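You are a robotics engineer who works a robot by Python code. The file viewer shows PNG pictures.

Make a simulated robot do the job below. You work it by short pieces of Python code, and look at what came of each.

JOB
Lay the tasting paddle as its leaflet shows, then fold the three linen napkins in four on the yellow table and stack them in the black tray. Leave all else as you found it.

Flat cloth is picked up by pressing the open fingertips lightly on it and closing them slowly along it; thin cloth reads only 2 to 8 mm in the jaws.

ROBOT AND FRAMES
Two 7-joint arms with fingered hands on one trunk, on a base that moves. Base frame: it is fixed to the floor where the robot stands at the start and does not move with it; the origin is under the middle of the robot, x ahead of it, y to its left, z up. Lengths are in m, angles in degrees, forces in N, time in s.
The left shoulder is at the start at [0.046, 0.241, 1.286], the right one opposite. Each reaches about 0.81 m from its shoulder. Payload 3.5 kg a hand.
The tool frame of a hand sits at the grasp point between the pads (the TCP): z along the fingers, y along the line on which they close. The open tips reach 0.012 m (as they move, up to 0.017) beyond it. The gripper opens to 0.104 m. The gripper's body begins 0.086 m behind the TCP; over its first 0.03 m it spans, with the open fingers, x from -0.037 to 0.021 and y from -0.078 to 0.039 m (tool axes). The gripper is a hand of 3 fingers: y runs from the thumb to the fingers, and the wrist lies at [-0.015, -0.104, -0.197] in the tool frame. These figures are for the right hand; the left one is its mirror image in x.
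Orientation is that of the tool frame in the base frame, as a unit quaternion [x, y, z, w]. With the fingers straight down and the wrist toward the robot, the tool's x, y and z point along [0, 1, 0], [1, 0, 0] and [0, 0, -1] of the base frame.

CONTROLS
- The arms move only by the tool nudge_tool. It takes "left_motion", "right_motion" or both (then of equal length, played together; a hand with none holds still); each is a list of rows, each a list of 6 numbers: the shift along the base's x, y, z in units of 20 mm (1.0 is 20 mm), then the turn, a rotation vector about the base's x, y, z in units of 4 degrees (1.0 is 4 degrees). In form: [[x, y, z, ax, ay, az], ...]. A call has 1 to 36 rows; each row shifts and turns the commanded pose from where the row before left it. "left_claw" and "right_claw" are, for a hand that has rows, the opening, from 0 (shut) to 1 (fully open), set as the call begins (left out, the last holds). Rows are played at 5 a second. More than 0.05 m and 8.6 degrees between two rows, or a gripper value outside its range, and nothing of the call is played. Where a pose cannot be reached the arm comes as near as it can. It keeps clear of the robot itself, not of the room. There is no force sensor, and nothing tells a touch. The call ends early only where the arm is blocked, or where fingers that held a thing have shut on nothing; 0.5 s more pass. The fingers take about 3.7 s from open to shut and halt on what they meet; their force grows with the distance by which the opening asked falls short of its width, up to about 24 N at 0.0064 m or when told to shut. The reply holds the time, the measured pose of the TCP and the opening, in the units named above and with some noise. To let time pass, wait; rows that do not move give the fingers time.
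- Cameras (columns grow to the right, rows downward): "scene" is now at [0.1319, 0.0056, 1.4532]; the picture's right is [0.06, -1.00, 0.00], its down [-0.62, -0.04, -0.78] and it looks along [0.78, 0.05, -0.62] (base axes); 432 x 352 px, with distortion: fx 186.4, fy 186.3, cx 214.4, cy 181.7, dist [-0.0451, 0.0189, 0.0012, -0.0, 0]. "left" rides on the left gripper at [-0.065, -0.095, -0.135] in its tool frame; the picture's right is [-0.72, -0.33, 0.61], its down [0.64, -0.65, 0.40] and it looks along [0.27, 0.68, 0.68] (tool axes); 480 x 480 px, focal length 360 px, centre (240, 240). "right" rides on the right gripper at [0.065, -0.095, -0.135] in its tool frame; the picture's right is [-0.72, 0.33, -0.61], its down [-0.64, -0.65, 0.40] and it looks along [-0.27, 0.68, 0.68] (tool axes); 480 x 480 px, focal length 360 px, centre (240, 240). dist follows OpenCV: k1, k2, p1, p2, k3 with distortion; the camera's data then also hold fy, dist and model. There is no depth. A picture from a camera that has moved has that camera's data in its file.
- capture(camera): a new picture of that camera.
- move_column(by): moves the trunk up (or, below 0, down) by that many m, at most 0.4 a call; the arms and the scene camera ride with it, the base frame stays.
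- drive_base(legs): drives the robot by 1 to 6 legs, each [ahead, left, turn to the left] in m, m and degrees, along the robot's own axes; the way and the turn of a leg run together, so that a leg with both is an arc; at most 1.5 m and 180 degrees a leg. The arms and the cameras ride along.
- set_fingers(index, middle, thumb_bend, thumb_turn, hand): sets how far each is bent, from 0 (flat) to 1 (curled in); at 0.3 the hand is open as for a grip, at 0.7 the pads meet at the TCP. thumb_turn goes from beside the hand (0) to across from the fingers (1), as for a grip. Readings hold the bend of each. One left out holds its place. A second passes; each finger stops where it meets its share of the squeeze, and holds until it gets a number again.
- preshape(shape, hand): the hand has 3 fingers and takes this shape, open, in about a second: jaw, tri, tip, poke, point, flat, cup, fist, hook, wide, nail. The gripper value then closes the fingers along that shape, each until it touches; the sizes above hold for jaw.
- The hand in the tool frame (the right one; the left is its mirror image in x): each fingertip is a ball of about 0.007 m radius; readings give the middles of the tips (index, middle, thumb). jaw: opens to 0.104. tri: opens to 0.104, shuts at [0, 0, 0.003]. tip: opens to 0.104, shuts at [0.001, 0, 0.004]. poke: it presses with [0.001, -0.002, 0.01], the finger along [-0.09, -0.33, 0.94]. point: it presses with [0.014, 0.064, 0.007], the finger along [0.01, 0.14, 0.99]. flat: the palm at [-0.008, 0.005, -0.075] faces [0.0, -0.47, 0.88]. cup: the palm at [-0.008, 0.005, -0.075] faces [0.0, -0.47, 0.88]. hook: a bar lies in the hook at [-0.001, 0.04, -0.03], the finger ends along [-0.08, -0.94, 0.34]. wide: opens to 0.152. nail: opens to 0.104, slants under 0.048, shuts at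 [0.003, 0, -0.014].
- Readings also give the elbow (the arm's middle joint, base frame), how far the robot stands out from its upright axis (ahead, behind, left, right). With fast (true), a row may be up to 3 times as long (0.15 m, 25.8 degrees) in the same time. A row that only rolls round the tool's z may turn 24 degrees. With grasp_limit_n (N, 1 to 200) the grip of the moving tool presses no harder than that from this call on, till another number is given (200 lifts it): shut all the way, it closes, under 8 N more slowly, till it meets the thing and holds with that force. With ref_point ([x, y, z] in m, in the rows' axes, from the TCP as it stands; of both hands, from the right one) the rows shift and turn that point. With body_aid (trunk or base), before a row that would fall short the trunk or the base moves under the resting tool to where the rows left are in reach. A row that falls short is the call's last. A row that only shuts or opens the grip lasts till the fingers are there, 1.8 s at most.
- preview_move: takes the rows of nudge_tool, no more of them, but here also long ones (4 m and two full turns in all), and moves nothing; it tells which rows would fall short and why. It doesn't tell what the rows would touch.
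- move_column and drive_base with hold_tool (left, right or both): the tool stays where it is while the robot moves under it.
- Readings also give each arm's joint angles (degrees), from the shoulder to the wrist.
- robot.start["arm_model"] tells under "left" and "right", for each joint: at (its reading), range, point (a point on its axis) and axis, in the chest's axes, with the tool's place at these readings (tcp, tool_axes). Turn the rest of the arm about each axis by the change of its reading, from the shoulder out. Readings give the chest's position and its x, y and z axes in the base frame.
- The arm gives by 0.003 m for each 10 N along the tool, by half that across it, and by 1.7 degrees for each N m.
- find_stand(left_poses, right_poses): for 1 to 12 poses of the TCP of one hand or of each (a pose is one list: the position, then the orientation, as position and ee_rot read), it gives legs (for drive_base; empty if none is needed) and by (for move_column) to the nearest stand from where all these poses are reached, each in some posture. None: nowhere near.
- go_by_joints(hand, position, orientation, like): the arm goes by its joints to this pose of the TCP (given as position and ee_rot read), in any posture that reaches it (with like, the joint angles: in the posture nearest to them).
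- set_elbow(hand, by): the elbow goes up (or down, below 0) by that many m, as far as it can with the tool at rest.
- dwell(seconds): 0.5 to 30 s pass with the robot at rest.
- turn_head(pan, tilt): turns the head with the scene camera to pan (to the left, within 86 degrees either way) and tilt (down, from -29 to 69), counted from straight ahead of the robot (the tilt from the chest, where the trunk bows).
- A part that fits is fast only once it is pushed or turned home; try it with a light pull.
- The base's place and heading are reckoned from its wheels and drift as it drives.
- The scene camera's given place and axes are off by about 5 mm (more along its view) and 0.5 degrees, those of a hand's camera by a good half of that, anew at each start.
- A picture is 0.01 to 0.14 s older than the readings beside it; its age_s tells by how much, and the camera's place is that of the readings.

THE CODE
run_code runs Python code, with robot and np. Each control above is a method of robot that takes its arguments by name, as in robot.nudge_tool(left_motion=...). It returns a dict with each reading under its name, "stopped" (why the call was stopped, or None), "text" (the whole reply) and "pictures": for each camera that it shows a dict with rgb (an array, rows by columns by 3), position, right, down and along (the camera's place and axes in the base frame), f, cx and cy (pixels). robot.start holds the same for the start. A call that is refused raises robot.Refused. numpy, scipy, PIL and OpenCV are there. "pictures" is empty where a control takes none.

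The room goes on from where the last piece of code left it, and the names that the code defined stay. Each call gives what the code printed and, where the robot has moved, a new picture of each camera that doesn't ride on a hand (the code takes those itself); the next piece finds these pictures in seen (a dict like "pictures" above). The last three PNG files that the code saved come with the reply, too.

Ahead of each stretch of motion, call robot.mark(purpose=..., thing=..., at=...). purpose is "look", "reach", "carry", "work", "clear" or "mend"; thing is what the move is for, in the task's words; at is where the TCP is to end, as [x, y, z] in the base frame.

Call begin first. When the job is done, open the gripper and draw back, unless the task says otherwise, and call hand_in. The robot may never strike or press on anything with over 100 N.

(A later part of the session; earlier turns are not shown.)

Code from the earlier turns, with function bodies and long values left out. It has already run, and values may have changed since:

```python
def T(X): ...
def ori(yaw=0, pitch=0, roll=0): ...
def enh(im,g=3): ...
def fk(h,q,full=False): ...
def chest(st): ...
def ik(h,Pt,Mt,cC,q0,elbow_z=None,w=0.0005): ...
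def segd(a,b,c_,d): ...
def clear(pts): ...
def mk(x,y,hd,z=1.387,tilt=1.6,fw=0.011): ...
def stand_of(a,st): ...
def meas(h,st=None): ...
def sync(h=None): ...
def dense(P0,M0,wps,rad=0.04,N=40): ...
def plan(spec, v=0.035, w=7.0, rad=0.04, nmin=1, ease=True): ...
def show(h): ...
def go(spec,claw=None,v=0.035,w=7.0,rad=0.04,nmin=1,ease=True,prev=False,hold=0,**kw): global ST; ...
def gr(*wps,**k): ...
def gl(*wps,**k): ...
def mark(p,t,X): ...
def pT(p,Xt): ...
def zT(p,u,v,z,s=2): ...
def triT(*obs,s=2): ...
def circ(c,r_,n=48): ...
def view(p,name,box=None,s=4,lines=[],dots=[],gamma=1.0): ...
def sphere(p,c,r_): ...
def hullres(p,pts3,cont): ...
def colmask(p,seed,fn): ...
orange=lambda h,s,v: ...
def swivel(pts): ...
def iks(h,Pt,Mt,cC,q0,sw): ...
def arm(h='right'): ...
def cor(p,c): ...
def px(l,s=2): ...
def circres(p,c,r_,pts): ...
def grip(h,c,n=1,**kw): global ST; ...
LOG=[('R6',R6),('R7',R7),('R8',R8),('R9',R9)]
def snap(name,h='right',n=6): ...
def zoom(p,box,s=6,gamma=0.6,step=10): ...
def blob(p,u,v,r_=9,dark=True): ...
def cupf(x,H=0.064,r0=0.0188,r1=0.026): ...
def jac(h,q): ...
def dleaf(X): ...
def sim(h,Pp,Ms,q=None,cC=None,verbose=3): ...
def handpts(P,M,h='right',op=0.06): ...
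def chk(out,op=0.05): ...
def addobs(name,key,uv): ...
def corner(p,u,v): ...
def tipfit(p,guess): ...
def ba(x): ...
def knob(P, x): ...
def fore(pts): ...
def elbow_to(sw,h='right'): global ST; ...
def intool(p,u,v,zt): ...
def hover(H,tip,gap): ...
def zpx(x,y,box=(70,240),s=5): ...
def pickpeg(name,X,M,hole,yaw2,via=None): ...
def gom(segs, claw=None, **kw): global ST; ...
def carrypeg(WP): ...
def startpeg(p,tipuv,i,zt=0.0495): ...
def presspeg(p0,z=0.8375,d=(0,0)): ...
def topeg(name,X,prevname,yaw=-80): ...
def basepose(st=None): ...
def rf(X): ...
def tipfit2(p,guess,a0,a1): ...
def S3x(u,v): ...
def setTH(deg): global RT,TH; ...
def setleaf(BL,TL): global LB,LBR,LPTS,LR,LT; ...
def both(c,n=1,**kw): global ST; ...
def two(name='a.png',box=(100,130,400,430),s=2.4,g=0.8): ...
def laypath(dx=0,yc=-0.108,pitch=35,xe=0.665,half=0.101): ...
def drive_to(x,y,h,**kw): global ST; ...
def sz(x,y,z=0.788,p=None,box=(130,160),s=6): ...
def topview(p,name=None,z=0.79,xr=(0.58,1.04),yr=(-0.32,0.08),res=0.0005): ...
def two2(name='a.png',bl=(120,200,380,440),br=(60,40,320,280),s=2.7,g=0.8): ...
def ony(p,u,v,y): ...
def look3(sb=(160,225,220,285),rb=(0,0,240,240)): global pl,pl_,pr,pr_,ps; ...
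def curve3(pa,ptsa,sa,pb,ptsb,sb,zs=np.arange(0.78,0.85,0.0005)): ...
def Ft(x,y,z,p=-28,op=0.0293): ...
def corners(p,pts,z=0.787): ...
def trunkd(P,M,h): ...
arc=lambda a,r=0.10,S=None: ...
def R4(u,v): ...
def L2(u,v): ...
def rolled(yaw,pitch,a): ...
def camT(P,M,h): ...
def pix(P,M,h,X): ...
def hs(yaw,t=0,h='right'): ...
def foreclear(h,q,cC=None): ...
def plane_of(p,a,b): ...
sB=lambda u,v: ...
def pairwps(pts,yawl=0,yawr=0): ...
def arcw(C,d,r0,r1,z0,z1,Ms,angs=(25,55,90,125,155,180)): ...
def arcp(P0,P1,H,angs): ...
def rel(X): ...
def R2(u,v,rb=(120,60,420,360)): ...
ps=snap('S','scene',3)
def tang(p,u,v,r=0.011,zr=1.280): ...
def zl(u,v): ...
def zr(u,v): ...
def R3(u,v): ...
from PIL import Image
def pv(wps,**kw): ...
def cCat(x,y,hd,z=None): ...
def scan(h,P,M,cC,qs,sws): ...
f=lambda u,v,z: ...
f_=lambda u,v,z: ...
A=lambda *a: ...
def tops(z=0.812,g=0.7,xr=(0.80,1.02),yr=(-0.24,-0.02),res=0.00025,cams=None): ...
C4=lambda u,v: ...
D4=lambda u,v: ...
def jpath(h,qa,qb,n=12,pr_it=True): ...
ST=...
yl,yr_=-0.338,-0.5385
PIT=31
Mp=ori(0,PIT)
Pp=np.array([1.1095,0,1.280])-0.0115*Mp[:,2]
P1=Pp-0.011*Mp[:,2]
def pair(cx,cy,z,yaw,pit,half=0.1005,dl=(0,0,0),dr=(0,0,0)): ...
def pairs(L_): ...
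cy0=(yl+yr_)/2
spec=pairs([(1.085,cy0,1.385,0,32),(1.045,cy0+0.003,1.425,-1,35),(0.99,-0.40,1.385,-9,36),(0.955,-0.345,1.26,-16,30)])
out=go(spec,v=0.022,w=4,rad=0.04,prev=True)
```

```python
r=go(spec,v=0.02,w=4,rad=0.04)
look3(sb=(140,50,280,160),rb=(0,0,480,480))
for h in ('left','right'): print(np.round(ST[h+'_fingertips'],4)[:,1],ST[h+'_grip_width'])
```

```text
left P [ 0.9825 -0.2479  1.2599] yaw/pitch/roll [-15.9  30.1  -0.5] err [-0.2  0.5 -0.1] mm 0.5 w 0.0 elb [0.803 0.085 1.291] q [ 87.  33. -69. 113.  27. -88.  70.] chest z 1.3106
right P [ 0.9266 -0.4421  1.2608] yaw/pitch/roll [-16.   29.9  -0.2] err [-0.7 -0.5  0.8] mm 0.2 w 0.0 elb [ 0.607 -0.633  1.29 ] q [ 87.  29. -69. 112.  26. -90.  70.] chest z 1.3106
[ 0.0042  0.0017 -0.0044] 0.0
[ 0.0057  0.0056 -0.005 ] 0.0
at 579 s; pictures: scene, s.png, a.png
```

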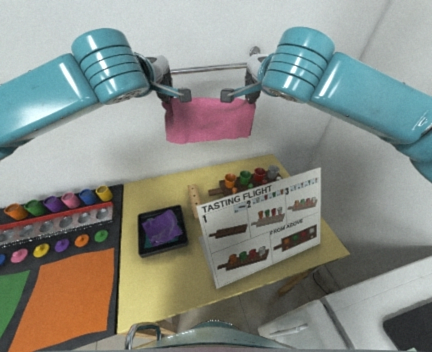

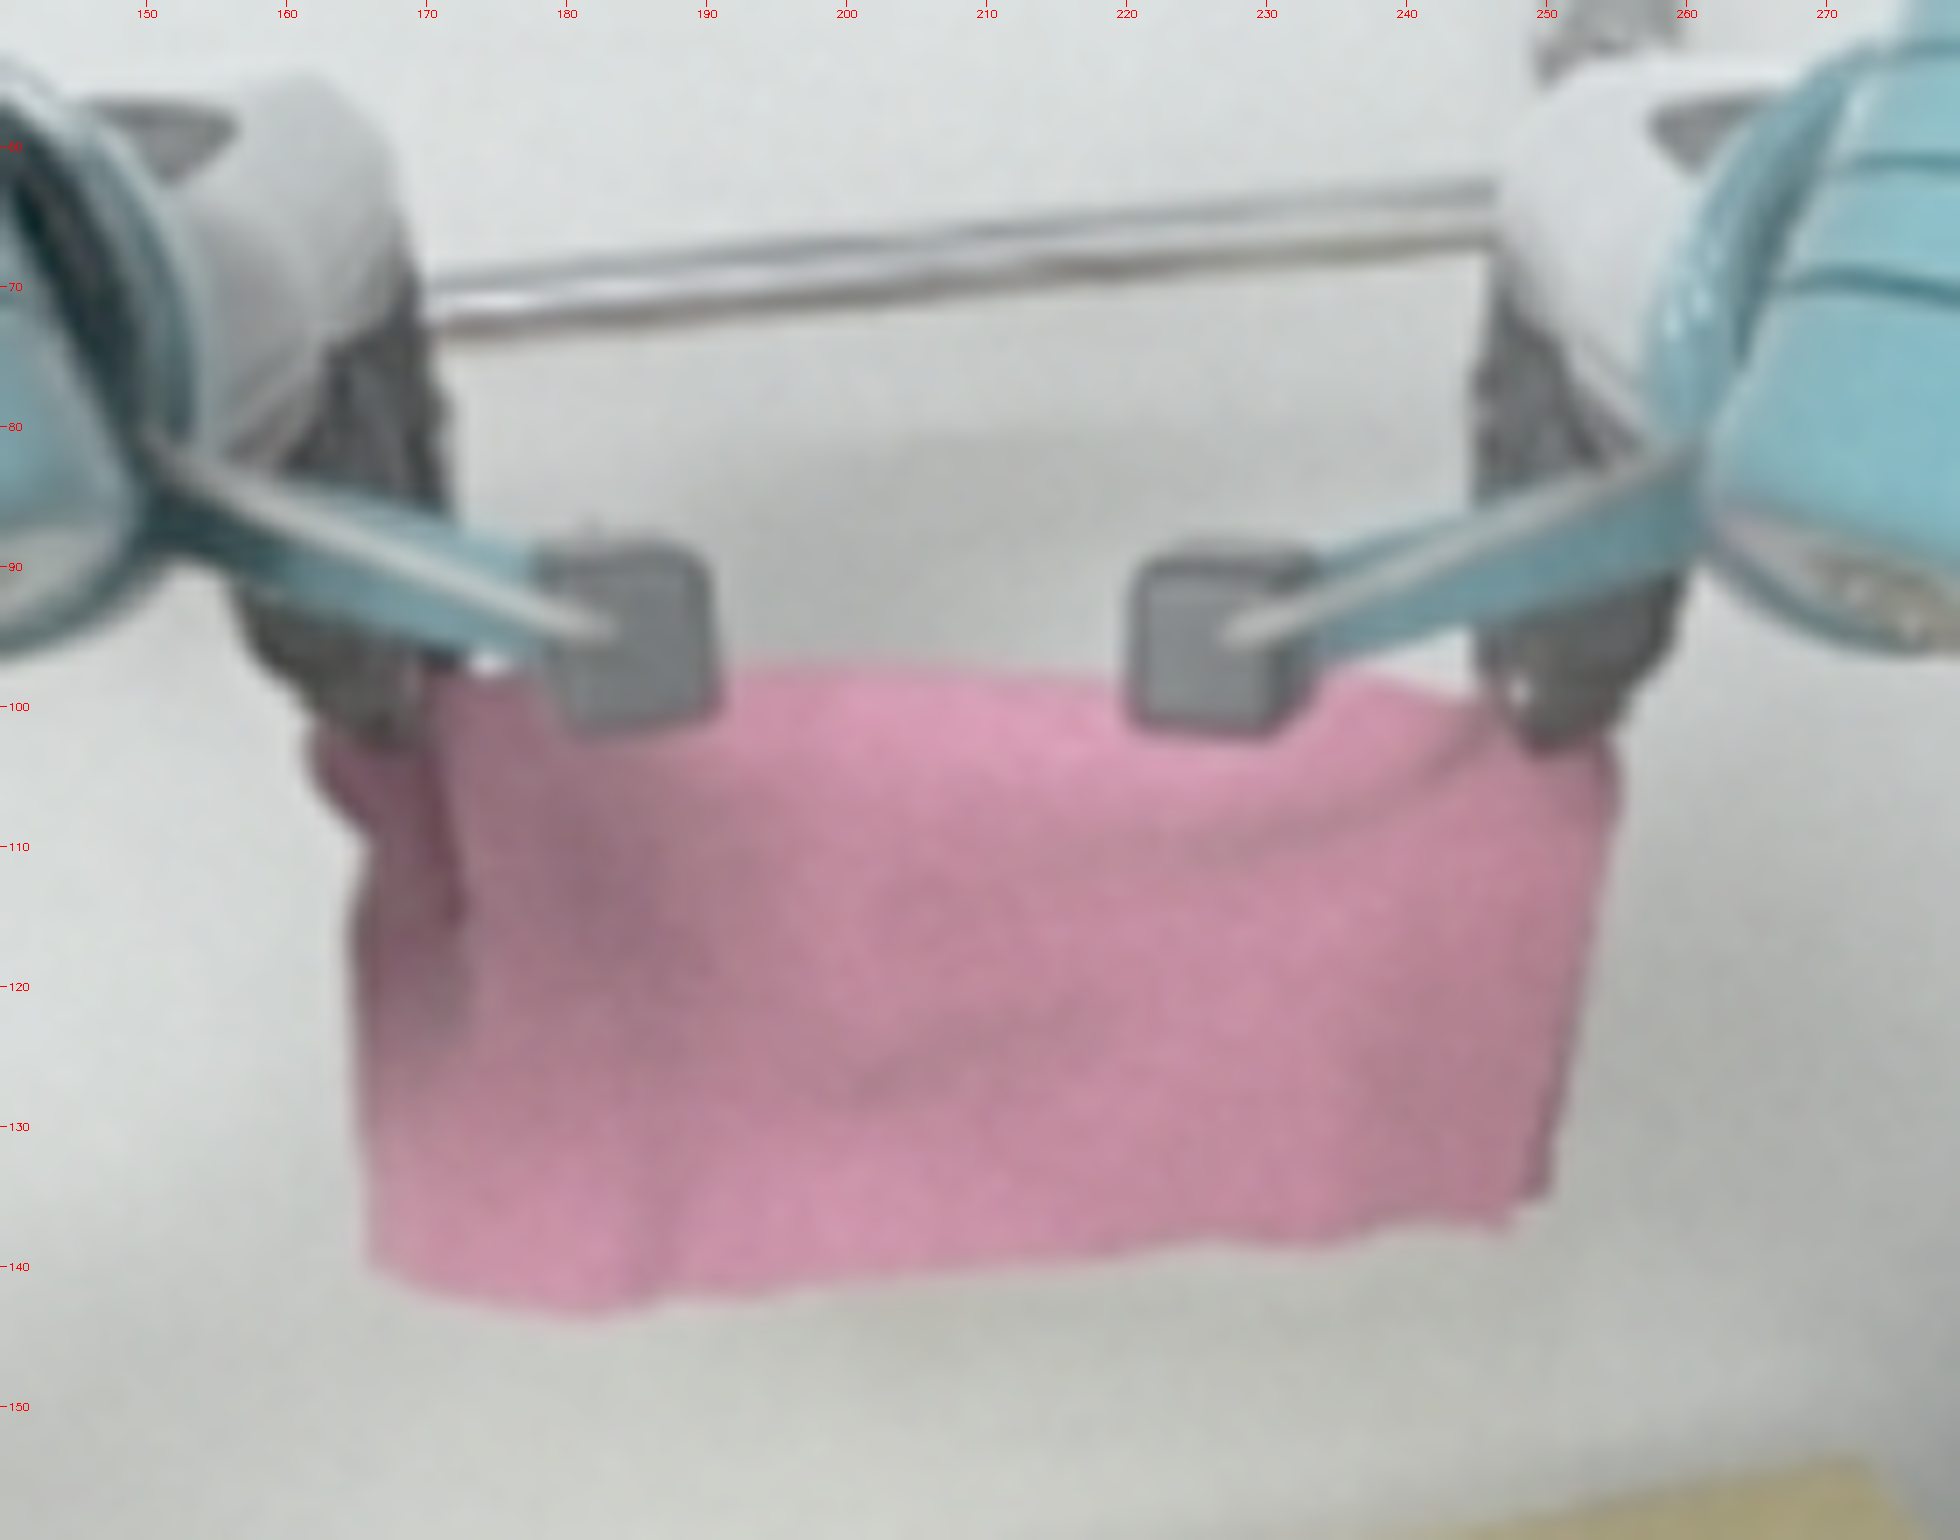

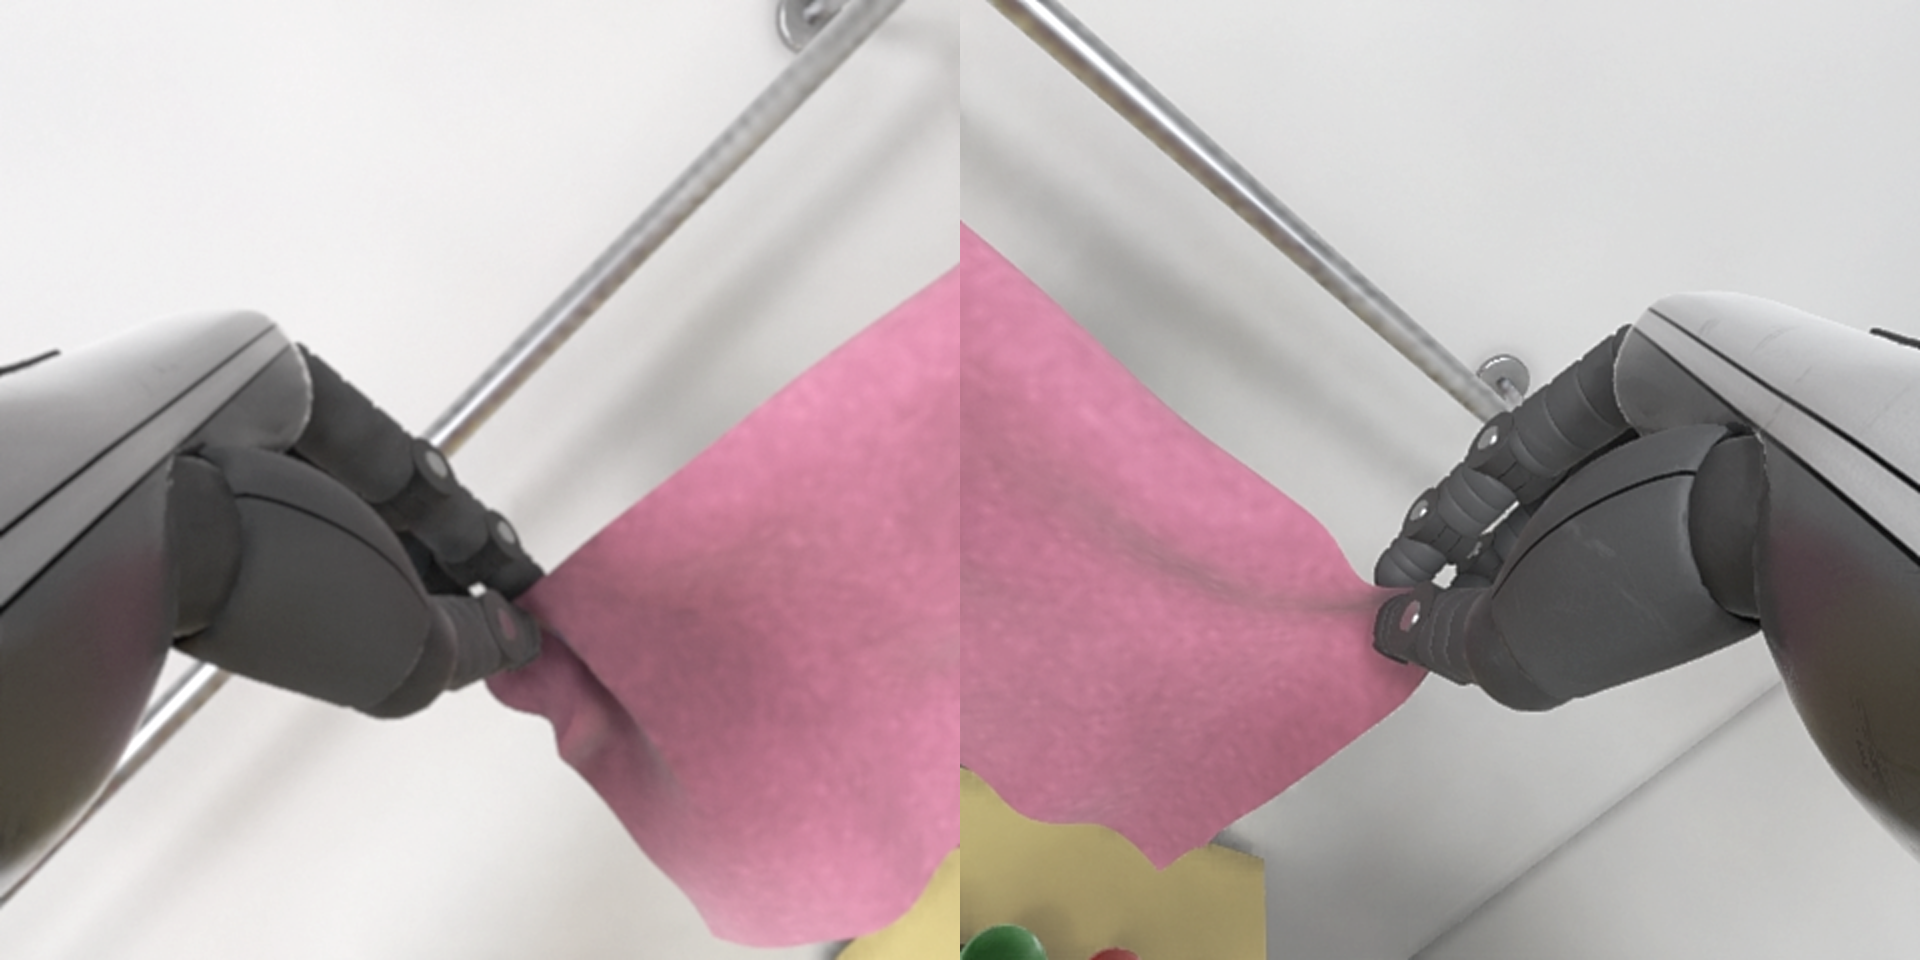

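```python
drive_to(0.338,-0.124,-0.2)
look3(sb=(140,50,280,160),rb=(0,0,480,480))
print('tray corners',zT(ps,196,190,0.81,1).round(3))
Image.fromarray(zoom(ps,(165,175,275,290),10)).save('b.png')
```

```text
None (array([ 0.3377, -0.1186,  0.    ]), np.float64(-0.29999999999999716))
left P [ 0.9091 -0.0143  1.26  ] yaw/pitch/roll [-0.4 30.  -0.2] err [0. 0. 0.] mm 0.0 w 0.0 elb [0.646 0.259 1.292] q [ 88.  33. -70. 113.  27. -88.  70.] chest z 1.3106
right P [ 0.9075 -0.2161  1.2605] yaw/pitch/roll [-0.4 30.   0.1] err [0. 0. 0.] mm 0.0 w 0.0 elb [ 0.65  -0.486  1.289] q [ 87.  29. -69. 112.  26. -90.  70.] chest z 1.3106
tray corners [ 0.99 -0.04  0.81]
at 582 s; pictures: scene, s.png, a.png, b.png
```

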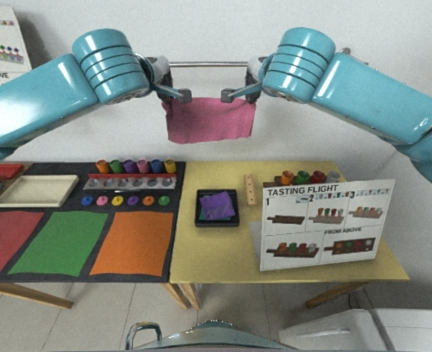

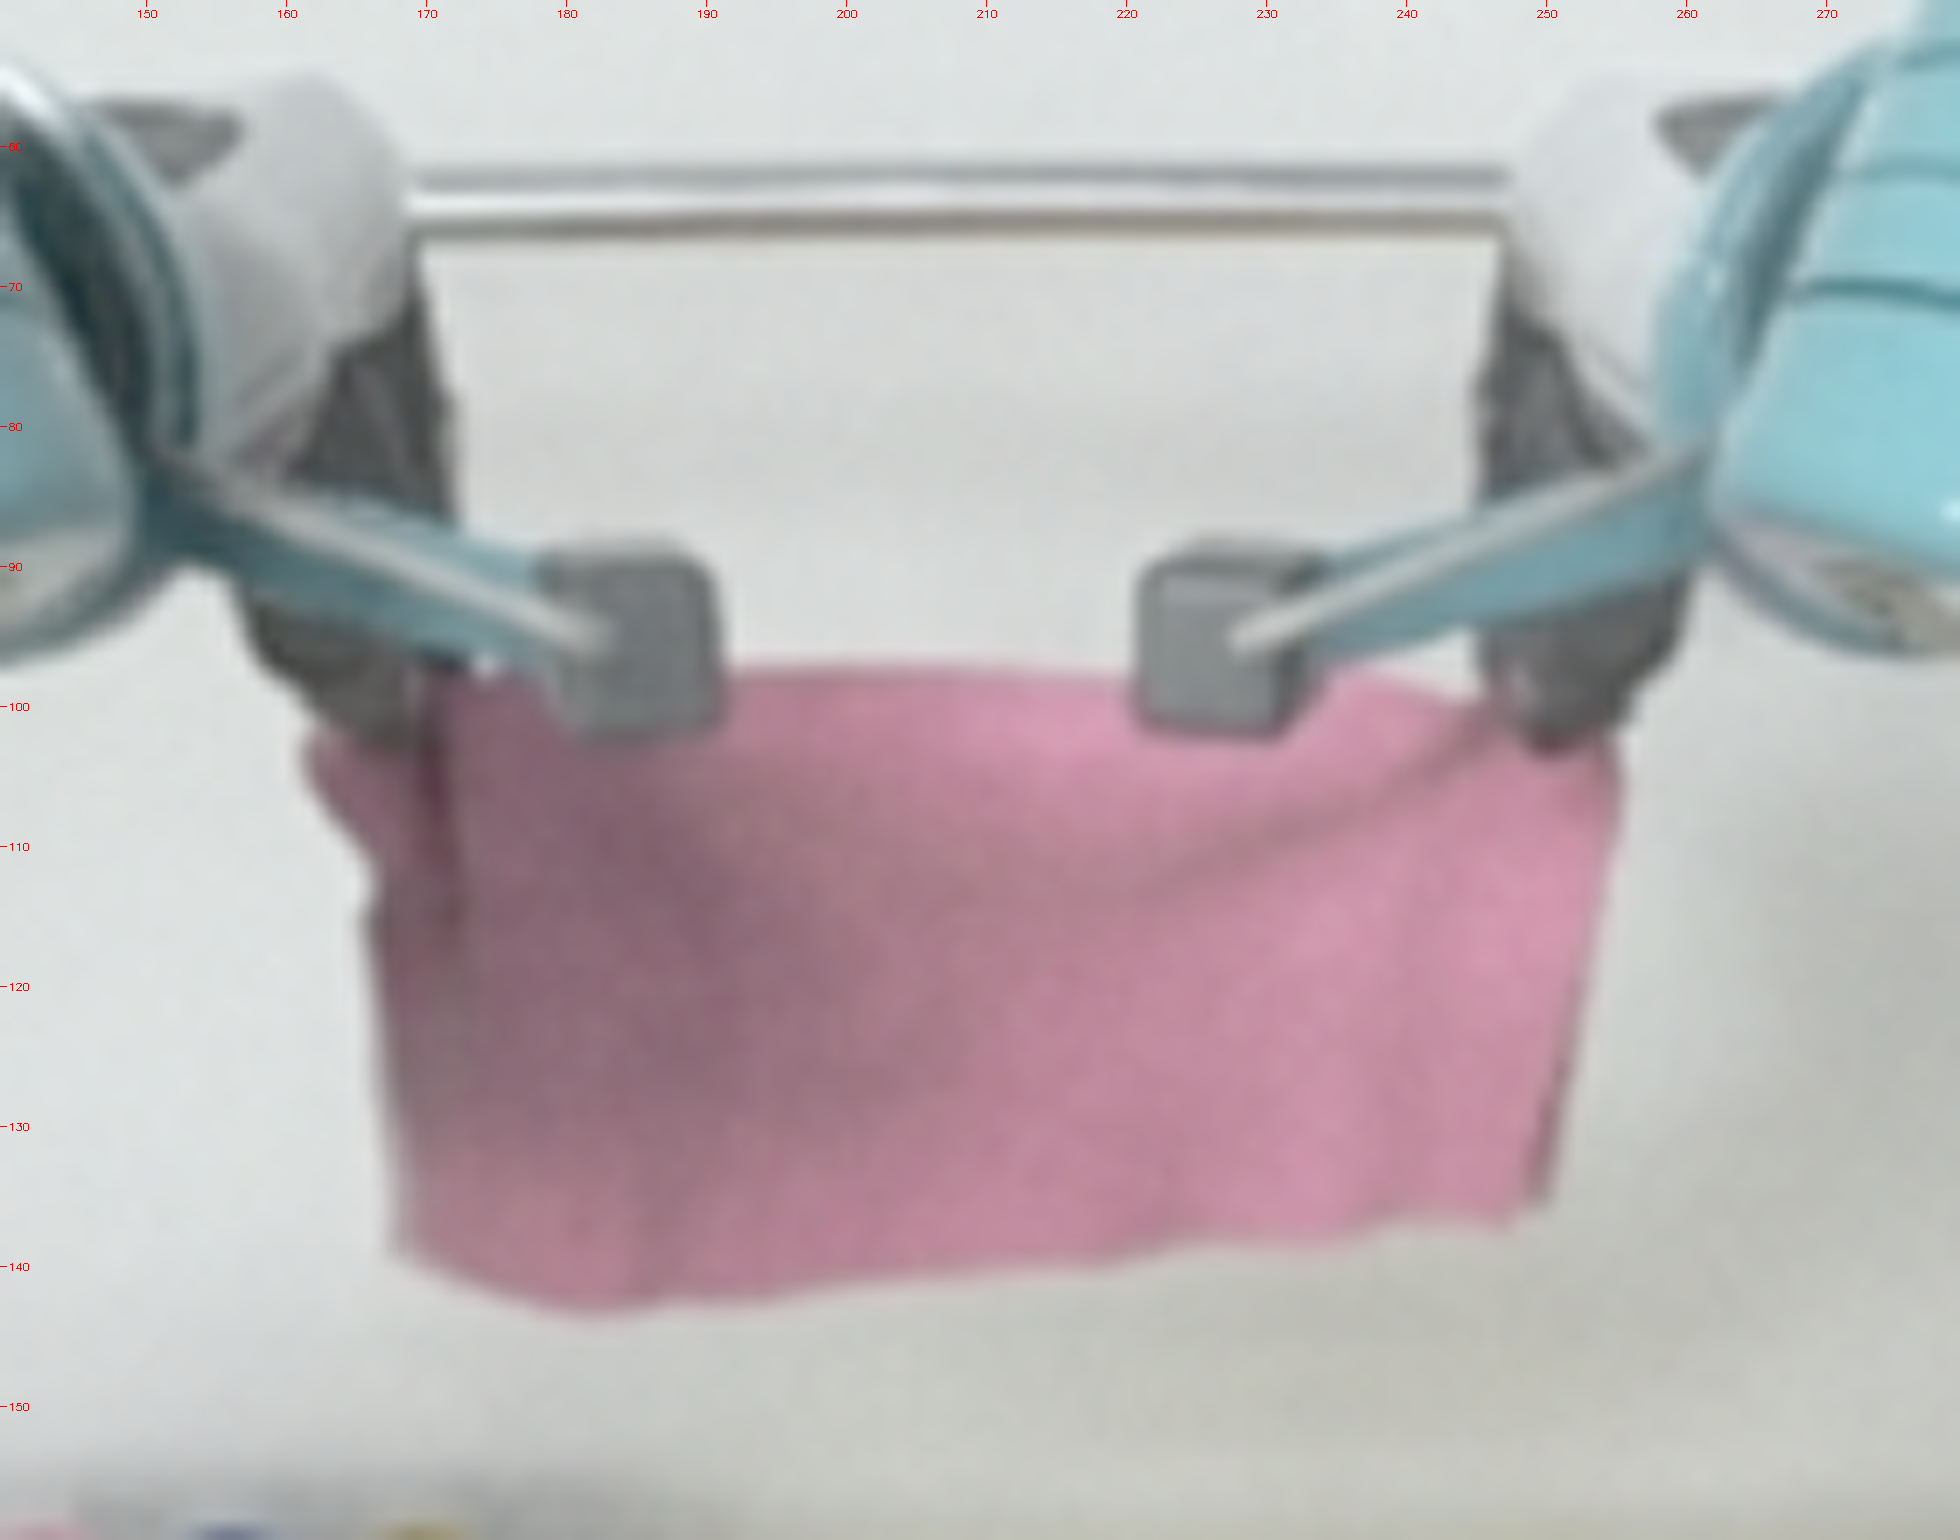

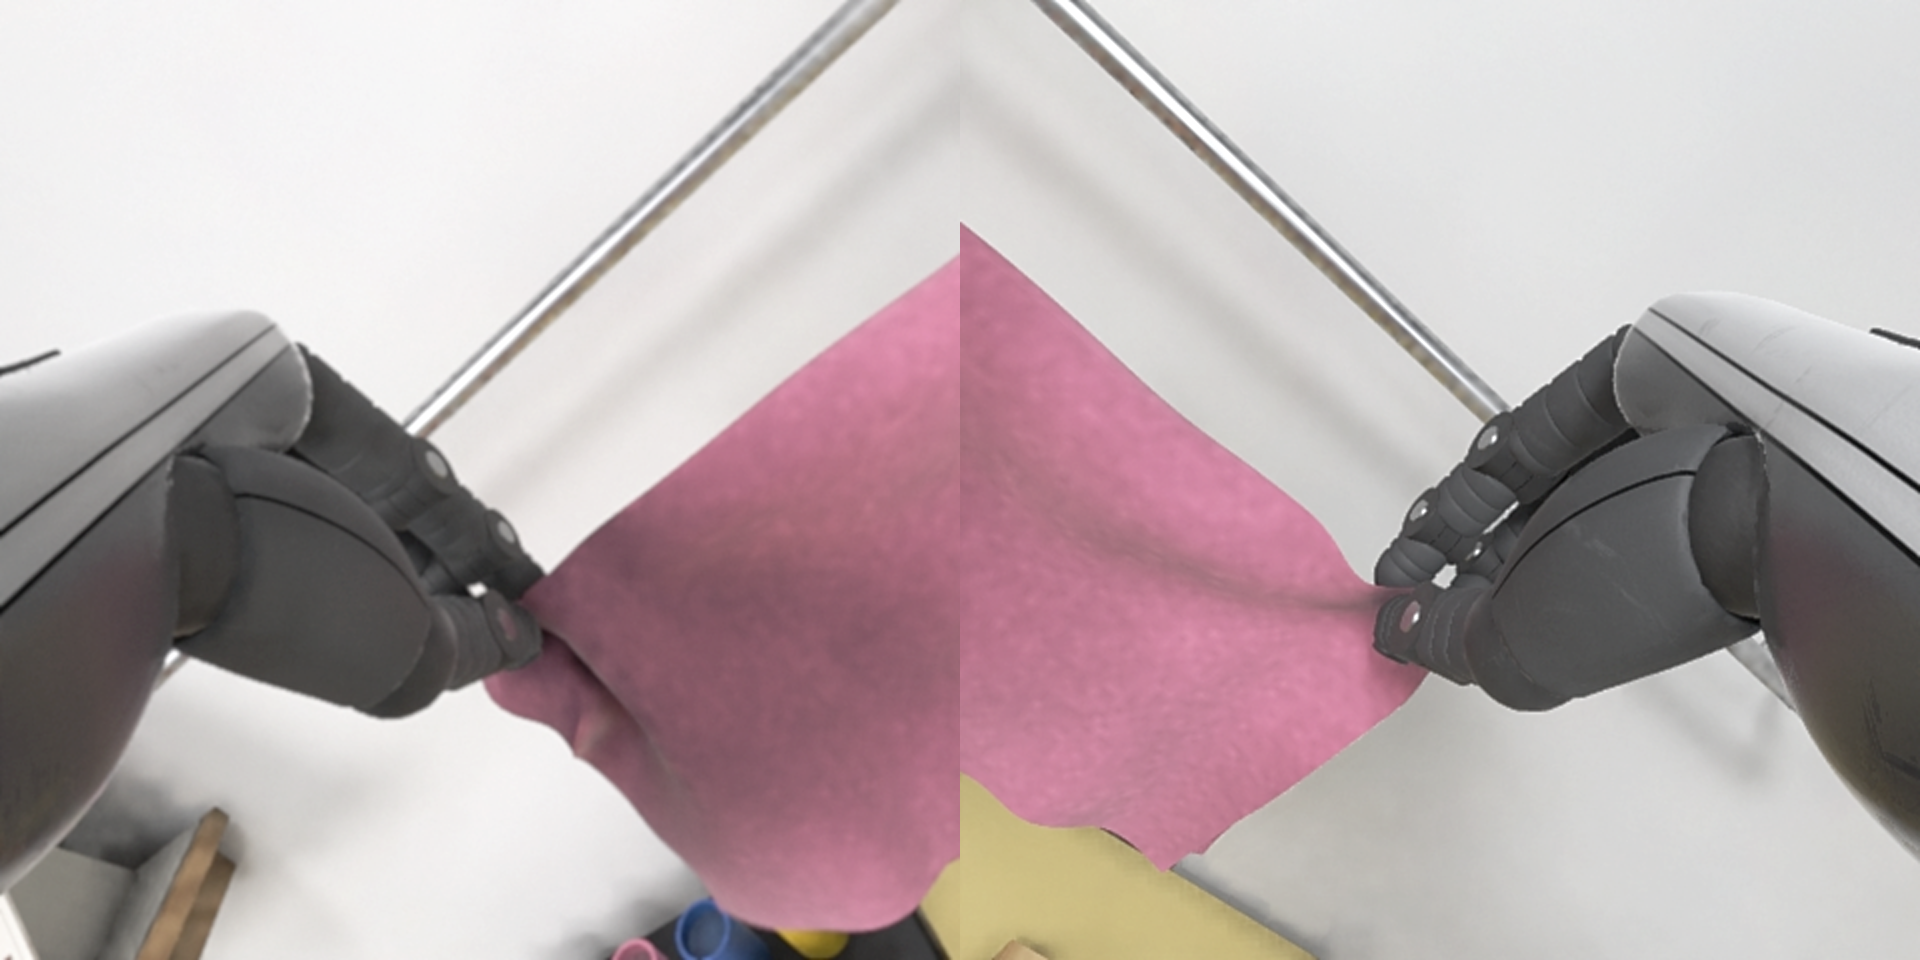

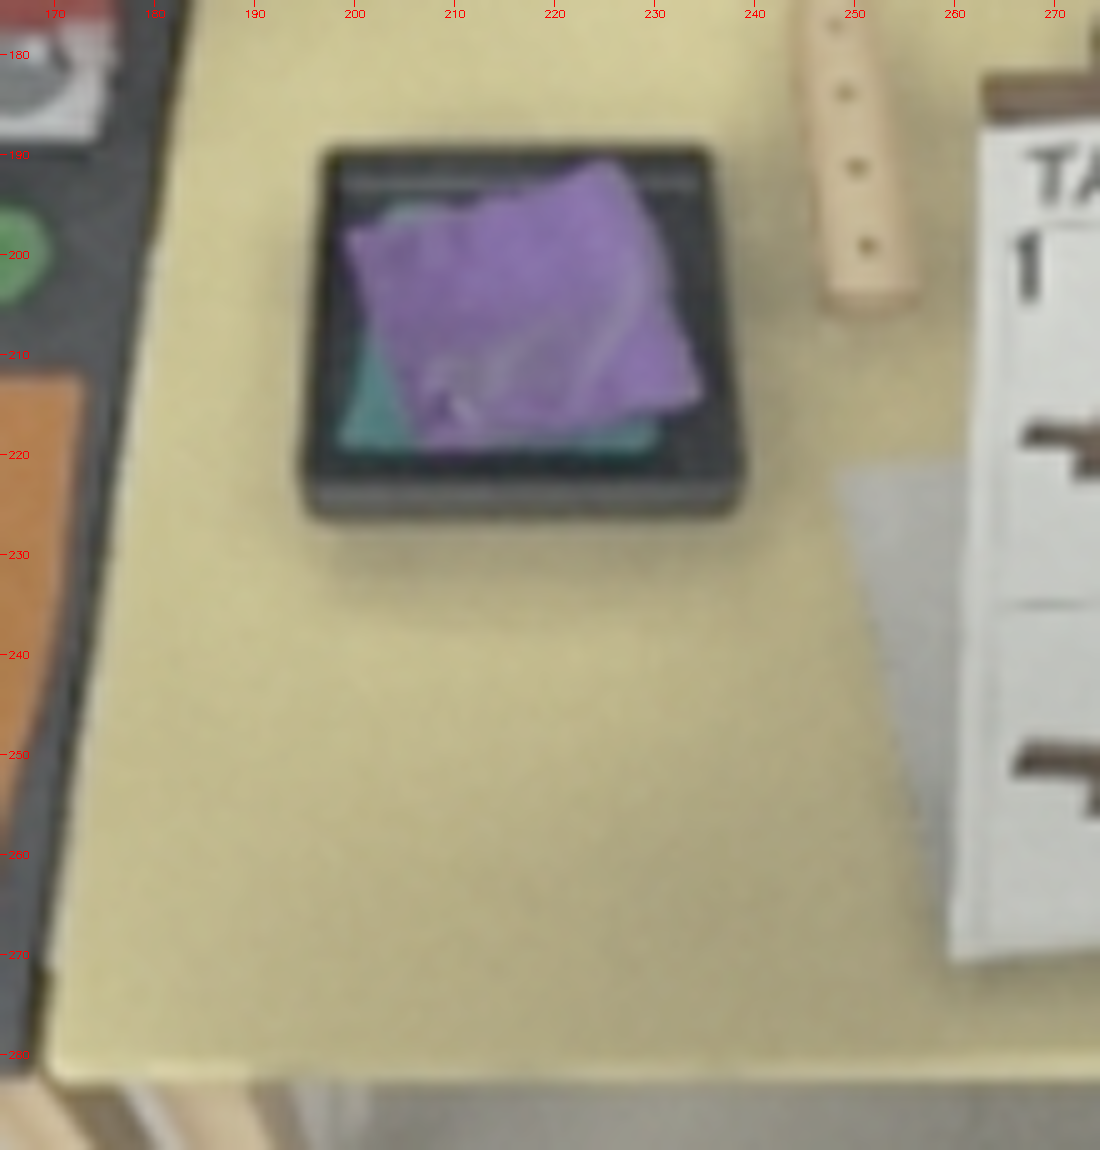

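```python
old=[p for n,p in LOG if n=='S' and abs(basepose(p['st'])[0][0]-0.334)<0.002][-3]
for nm,uvn,uvo,z in [('tray BR',(236,189),(235.3,189),0.81),('leaf FL',(259.2,271),None,0.785),('table FL',(169,282),None,0.7825),('tray FL',(194.5,223),None,0.81)]:
    print(nm,zT(ps,*uvn,z,1).round(4), None if uvo is None else zT(old,*uvo,z,1).round(4))
yl,yr_=-0.003,-0.2055
pts=[(0.845,1.12,22,8,6),(0.80,0.96,18,16,12)]
spec={'left':[((x,yl,z),ori(0,p,r_)) for x,z,p,r_,a1 in pts],'right':[((x,yr_,z),ori(a1,p,0)) for x,z,p,r_,a1 in pts]}
out=go(spec,v=0.028,prev=True)
for h in out: q=sim(h,out[h][1],out[h][2],verbose=4)
print('leaf',np.round([dleaf(handpts(P,M,'right',0.012)) for P,M in zip(out['right'][1],out['right'][2])],3))
print('cams',np.round([np.linalg.norm(camT(a,b,'left')[0]-camT(c,d_,'right')[0]) for a,b,c,d_ in zip(out['left'][1],out['left'][2],out['right'][1],out['right'][2])],3))
print(out['left'][2][-1].round(2))
print('purple had',np.linalg.norm(camT(A(0.785,-0.003,0.925),ori(-15,15,0),'left')[0]-camT(A(0.785,-0.207,0.925),ori(-5,15,-23),'right')[0]))
```

```text
tray BR [ 0.9948 -0.2219  0.81  ] [ 0.995  -0.2218  0.81  ]
leaf FL [ 0.6485 -0.2756  0.785 ] None
table FL [0.6163 0.03   0.7825] None
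tray FL [ 0.8222 -0.0444  0.81  ] None
13 every row is in reach
left fingertips at the last pose, as now bent (base frame): [[0.669, 0.45, 0.956], [0.656, 0.461, 0.962], [0.657, 0.45, 0.958]]
right fingertips at the last pose, as now bent (base frame): [[0.774, 0.293, 0.959], [0.787, 0.28, 0.959], [0.772, 0.281, 0.957]]
0 [ 0.909 -0.014  1.26 ] [ 87.  33. -69. 113.  27. -88.  70.] err 0.000 sw -75 elb [0.65 0.26 1.29] leaf: fore 0.446 hand 0.349 cam 0.354
4 [ 0.869 -0.007  1.173] [ 81.  34. -76. 121.  22. -93.  74.] err 0.000 sw -78 elb [0.64 0.27 1.26] leaf: fore 0.399 hand 0.297 cam 0.298
8 [ 0.831 -0.003  1.071] [ 72.  34. -86. 123.  12. -96.  78.] err 0.000 sw -79 elb [0.63 0.26 1.21] leaf: fore 0.347 hand 0.265 cam 0.248
12 [ 0.803 -0.003  0.969] [ 63.  30. -96. 116.   1. -95.  82.] err 0.000 sw -79 elb [0.62 0.24 1.17] leaf: fore 0.306 hand 0.260 cam 0.219
13 [ 0.8   -0.003  0.96 ] [ 62.  30. -96. 115.   1. -95.  83.] err 0.000 sw -79 elb [0.61 0.24 1.16] leaf: fore 0.304 hand 0.259 cam 0.217
0 [ 0.907 -0.216  1.26 ] [ 87.  29. -69. 112.  26. -90.  70.] err 0.000 sw 74 elb [ 0.65 -0.49  1.29] leaf: fore 0.305 hand 0.247 cam 0.322
4 [ 0.868 -0.209  1.173] [ 78.  33. -73. 120.  22. -88.  74.] err 0.000 sw 75 elb [ 0.64 -0.5   1.25] leaf: fore 0.281 hand 0.157 cam 0.265
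8 [ 0.831 -0.206  1.071] [ 68.  36. -81. 123.  13. -82.  77.] err 0.000 sw 75 elb [ 0.61 -0.52  1.2 ] leaf: fore 0.239 hand 0.071 cam 0.212
12 [ 0.803 -0.206  0.969] [ 57.  37. -88. 118.   1. -71.  81.] err 0.000 sw 76 elb [ 0.58 -0.52  1.16] leaf: fore 0.191 hand 0.057 cam 0.180
13 [ 0.8   -0.206  0.96 ] [ 57.  37. -89. 118.  -0. -70.  82.] err 0.000 sw 76 elb [ 0.58 -0.52  1.16] leaf: fore 0.188 hand 0.056 cam 0.177
leaf [0.232 0.217 0.191 0.165 0.14  0.115 0.09  0.067 0.048 0.039 0.04  0.043 0.038 0.032]
cams [0.072 0.072 0.073 0.074 0.075 0.076 0.076 0.077 0.077 0.078 0.079 0.079 0.08  0.08 ]
[[-0.    0.95  0.31]
 [ 0.96 -0.09  0.26]
 [ 0.28  0.3  -0.91]]
purple had 0.07405455838883866
at 582 s; pictures: scene
```

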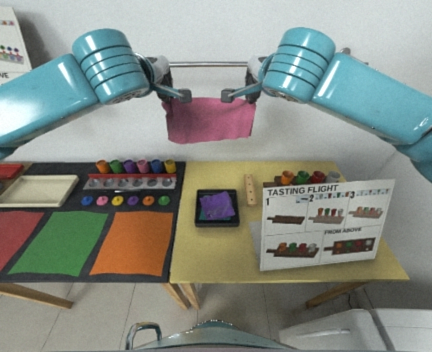

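```python
spec={'left':[((x,yl,z),ori(0,p,r_)) for x,z,p,r_,a1 in pts],'right':[((x,yr_,z),ori(a1,p,-4)) for x,z,p,r_,a1 in pts]}
r=go(spec,v=0.028)
look3(sb=(155,175,275,275),rb=(0,0,480,480))
```

```text
left P [ 0.7995 -0.0023  0.9604] yaw/pitch/roll [ 0.1 18.  15.8] err [-0.5  0.7  0.4] mm 0.2 w 0.0 elb [0.613 0.244 1.164] q [ 62.  30. -96. 115.   1. -95.  83.] chest z 1.3107
right P [ 0.7992 -0.205   0.96  ] yaw/pitch/roll [11.9 18.2 -4. ] err [-0.8  0.5  0. ] mm 0.2 w 0.0 elb [ 0.588 -0.513  1.158] q [ 58.  36. -91. 117.  -1. -74.  81.] chest z 1.3107
at 586 s; pictures: scene, s.png, a.png
```

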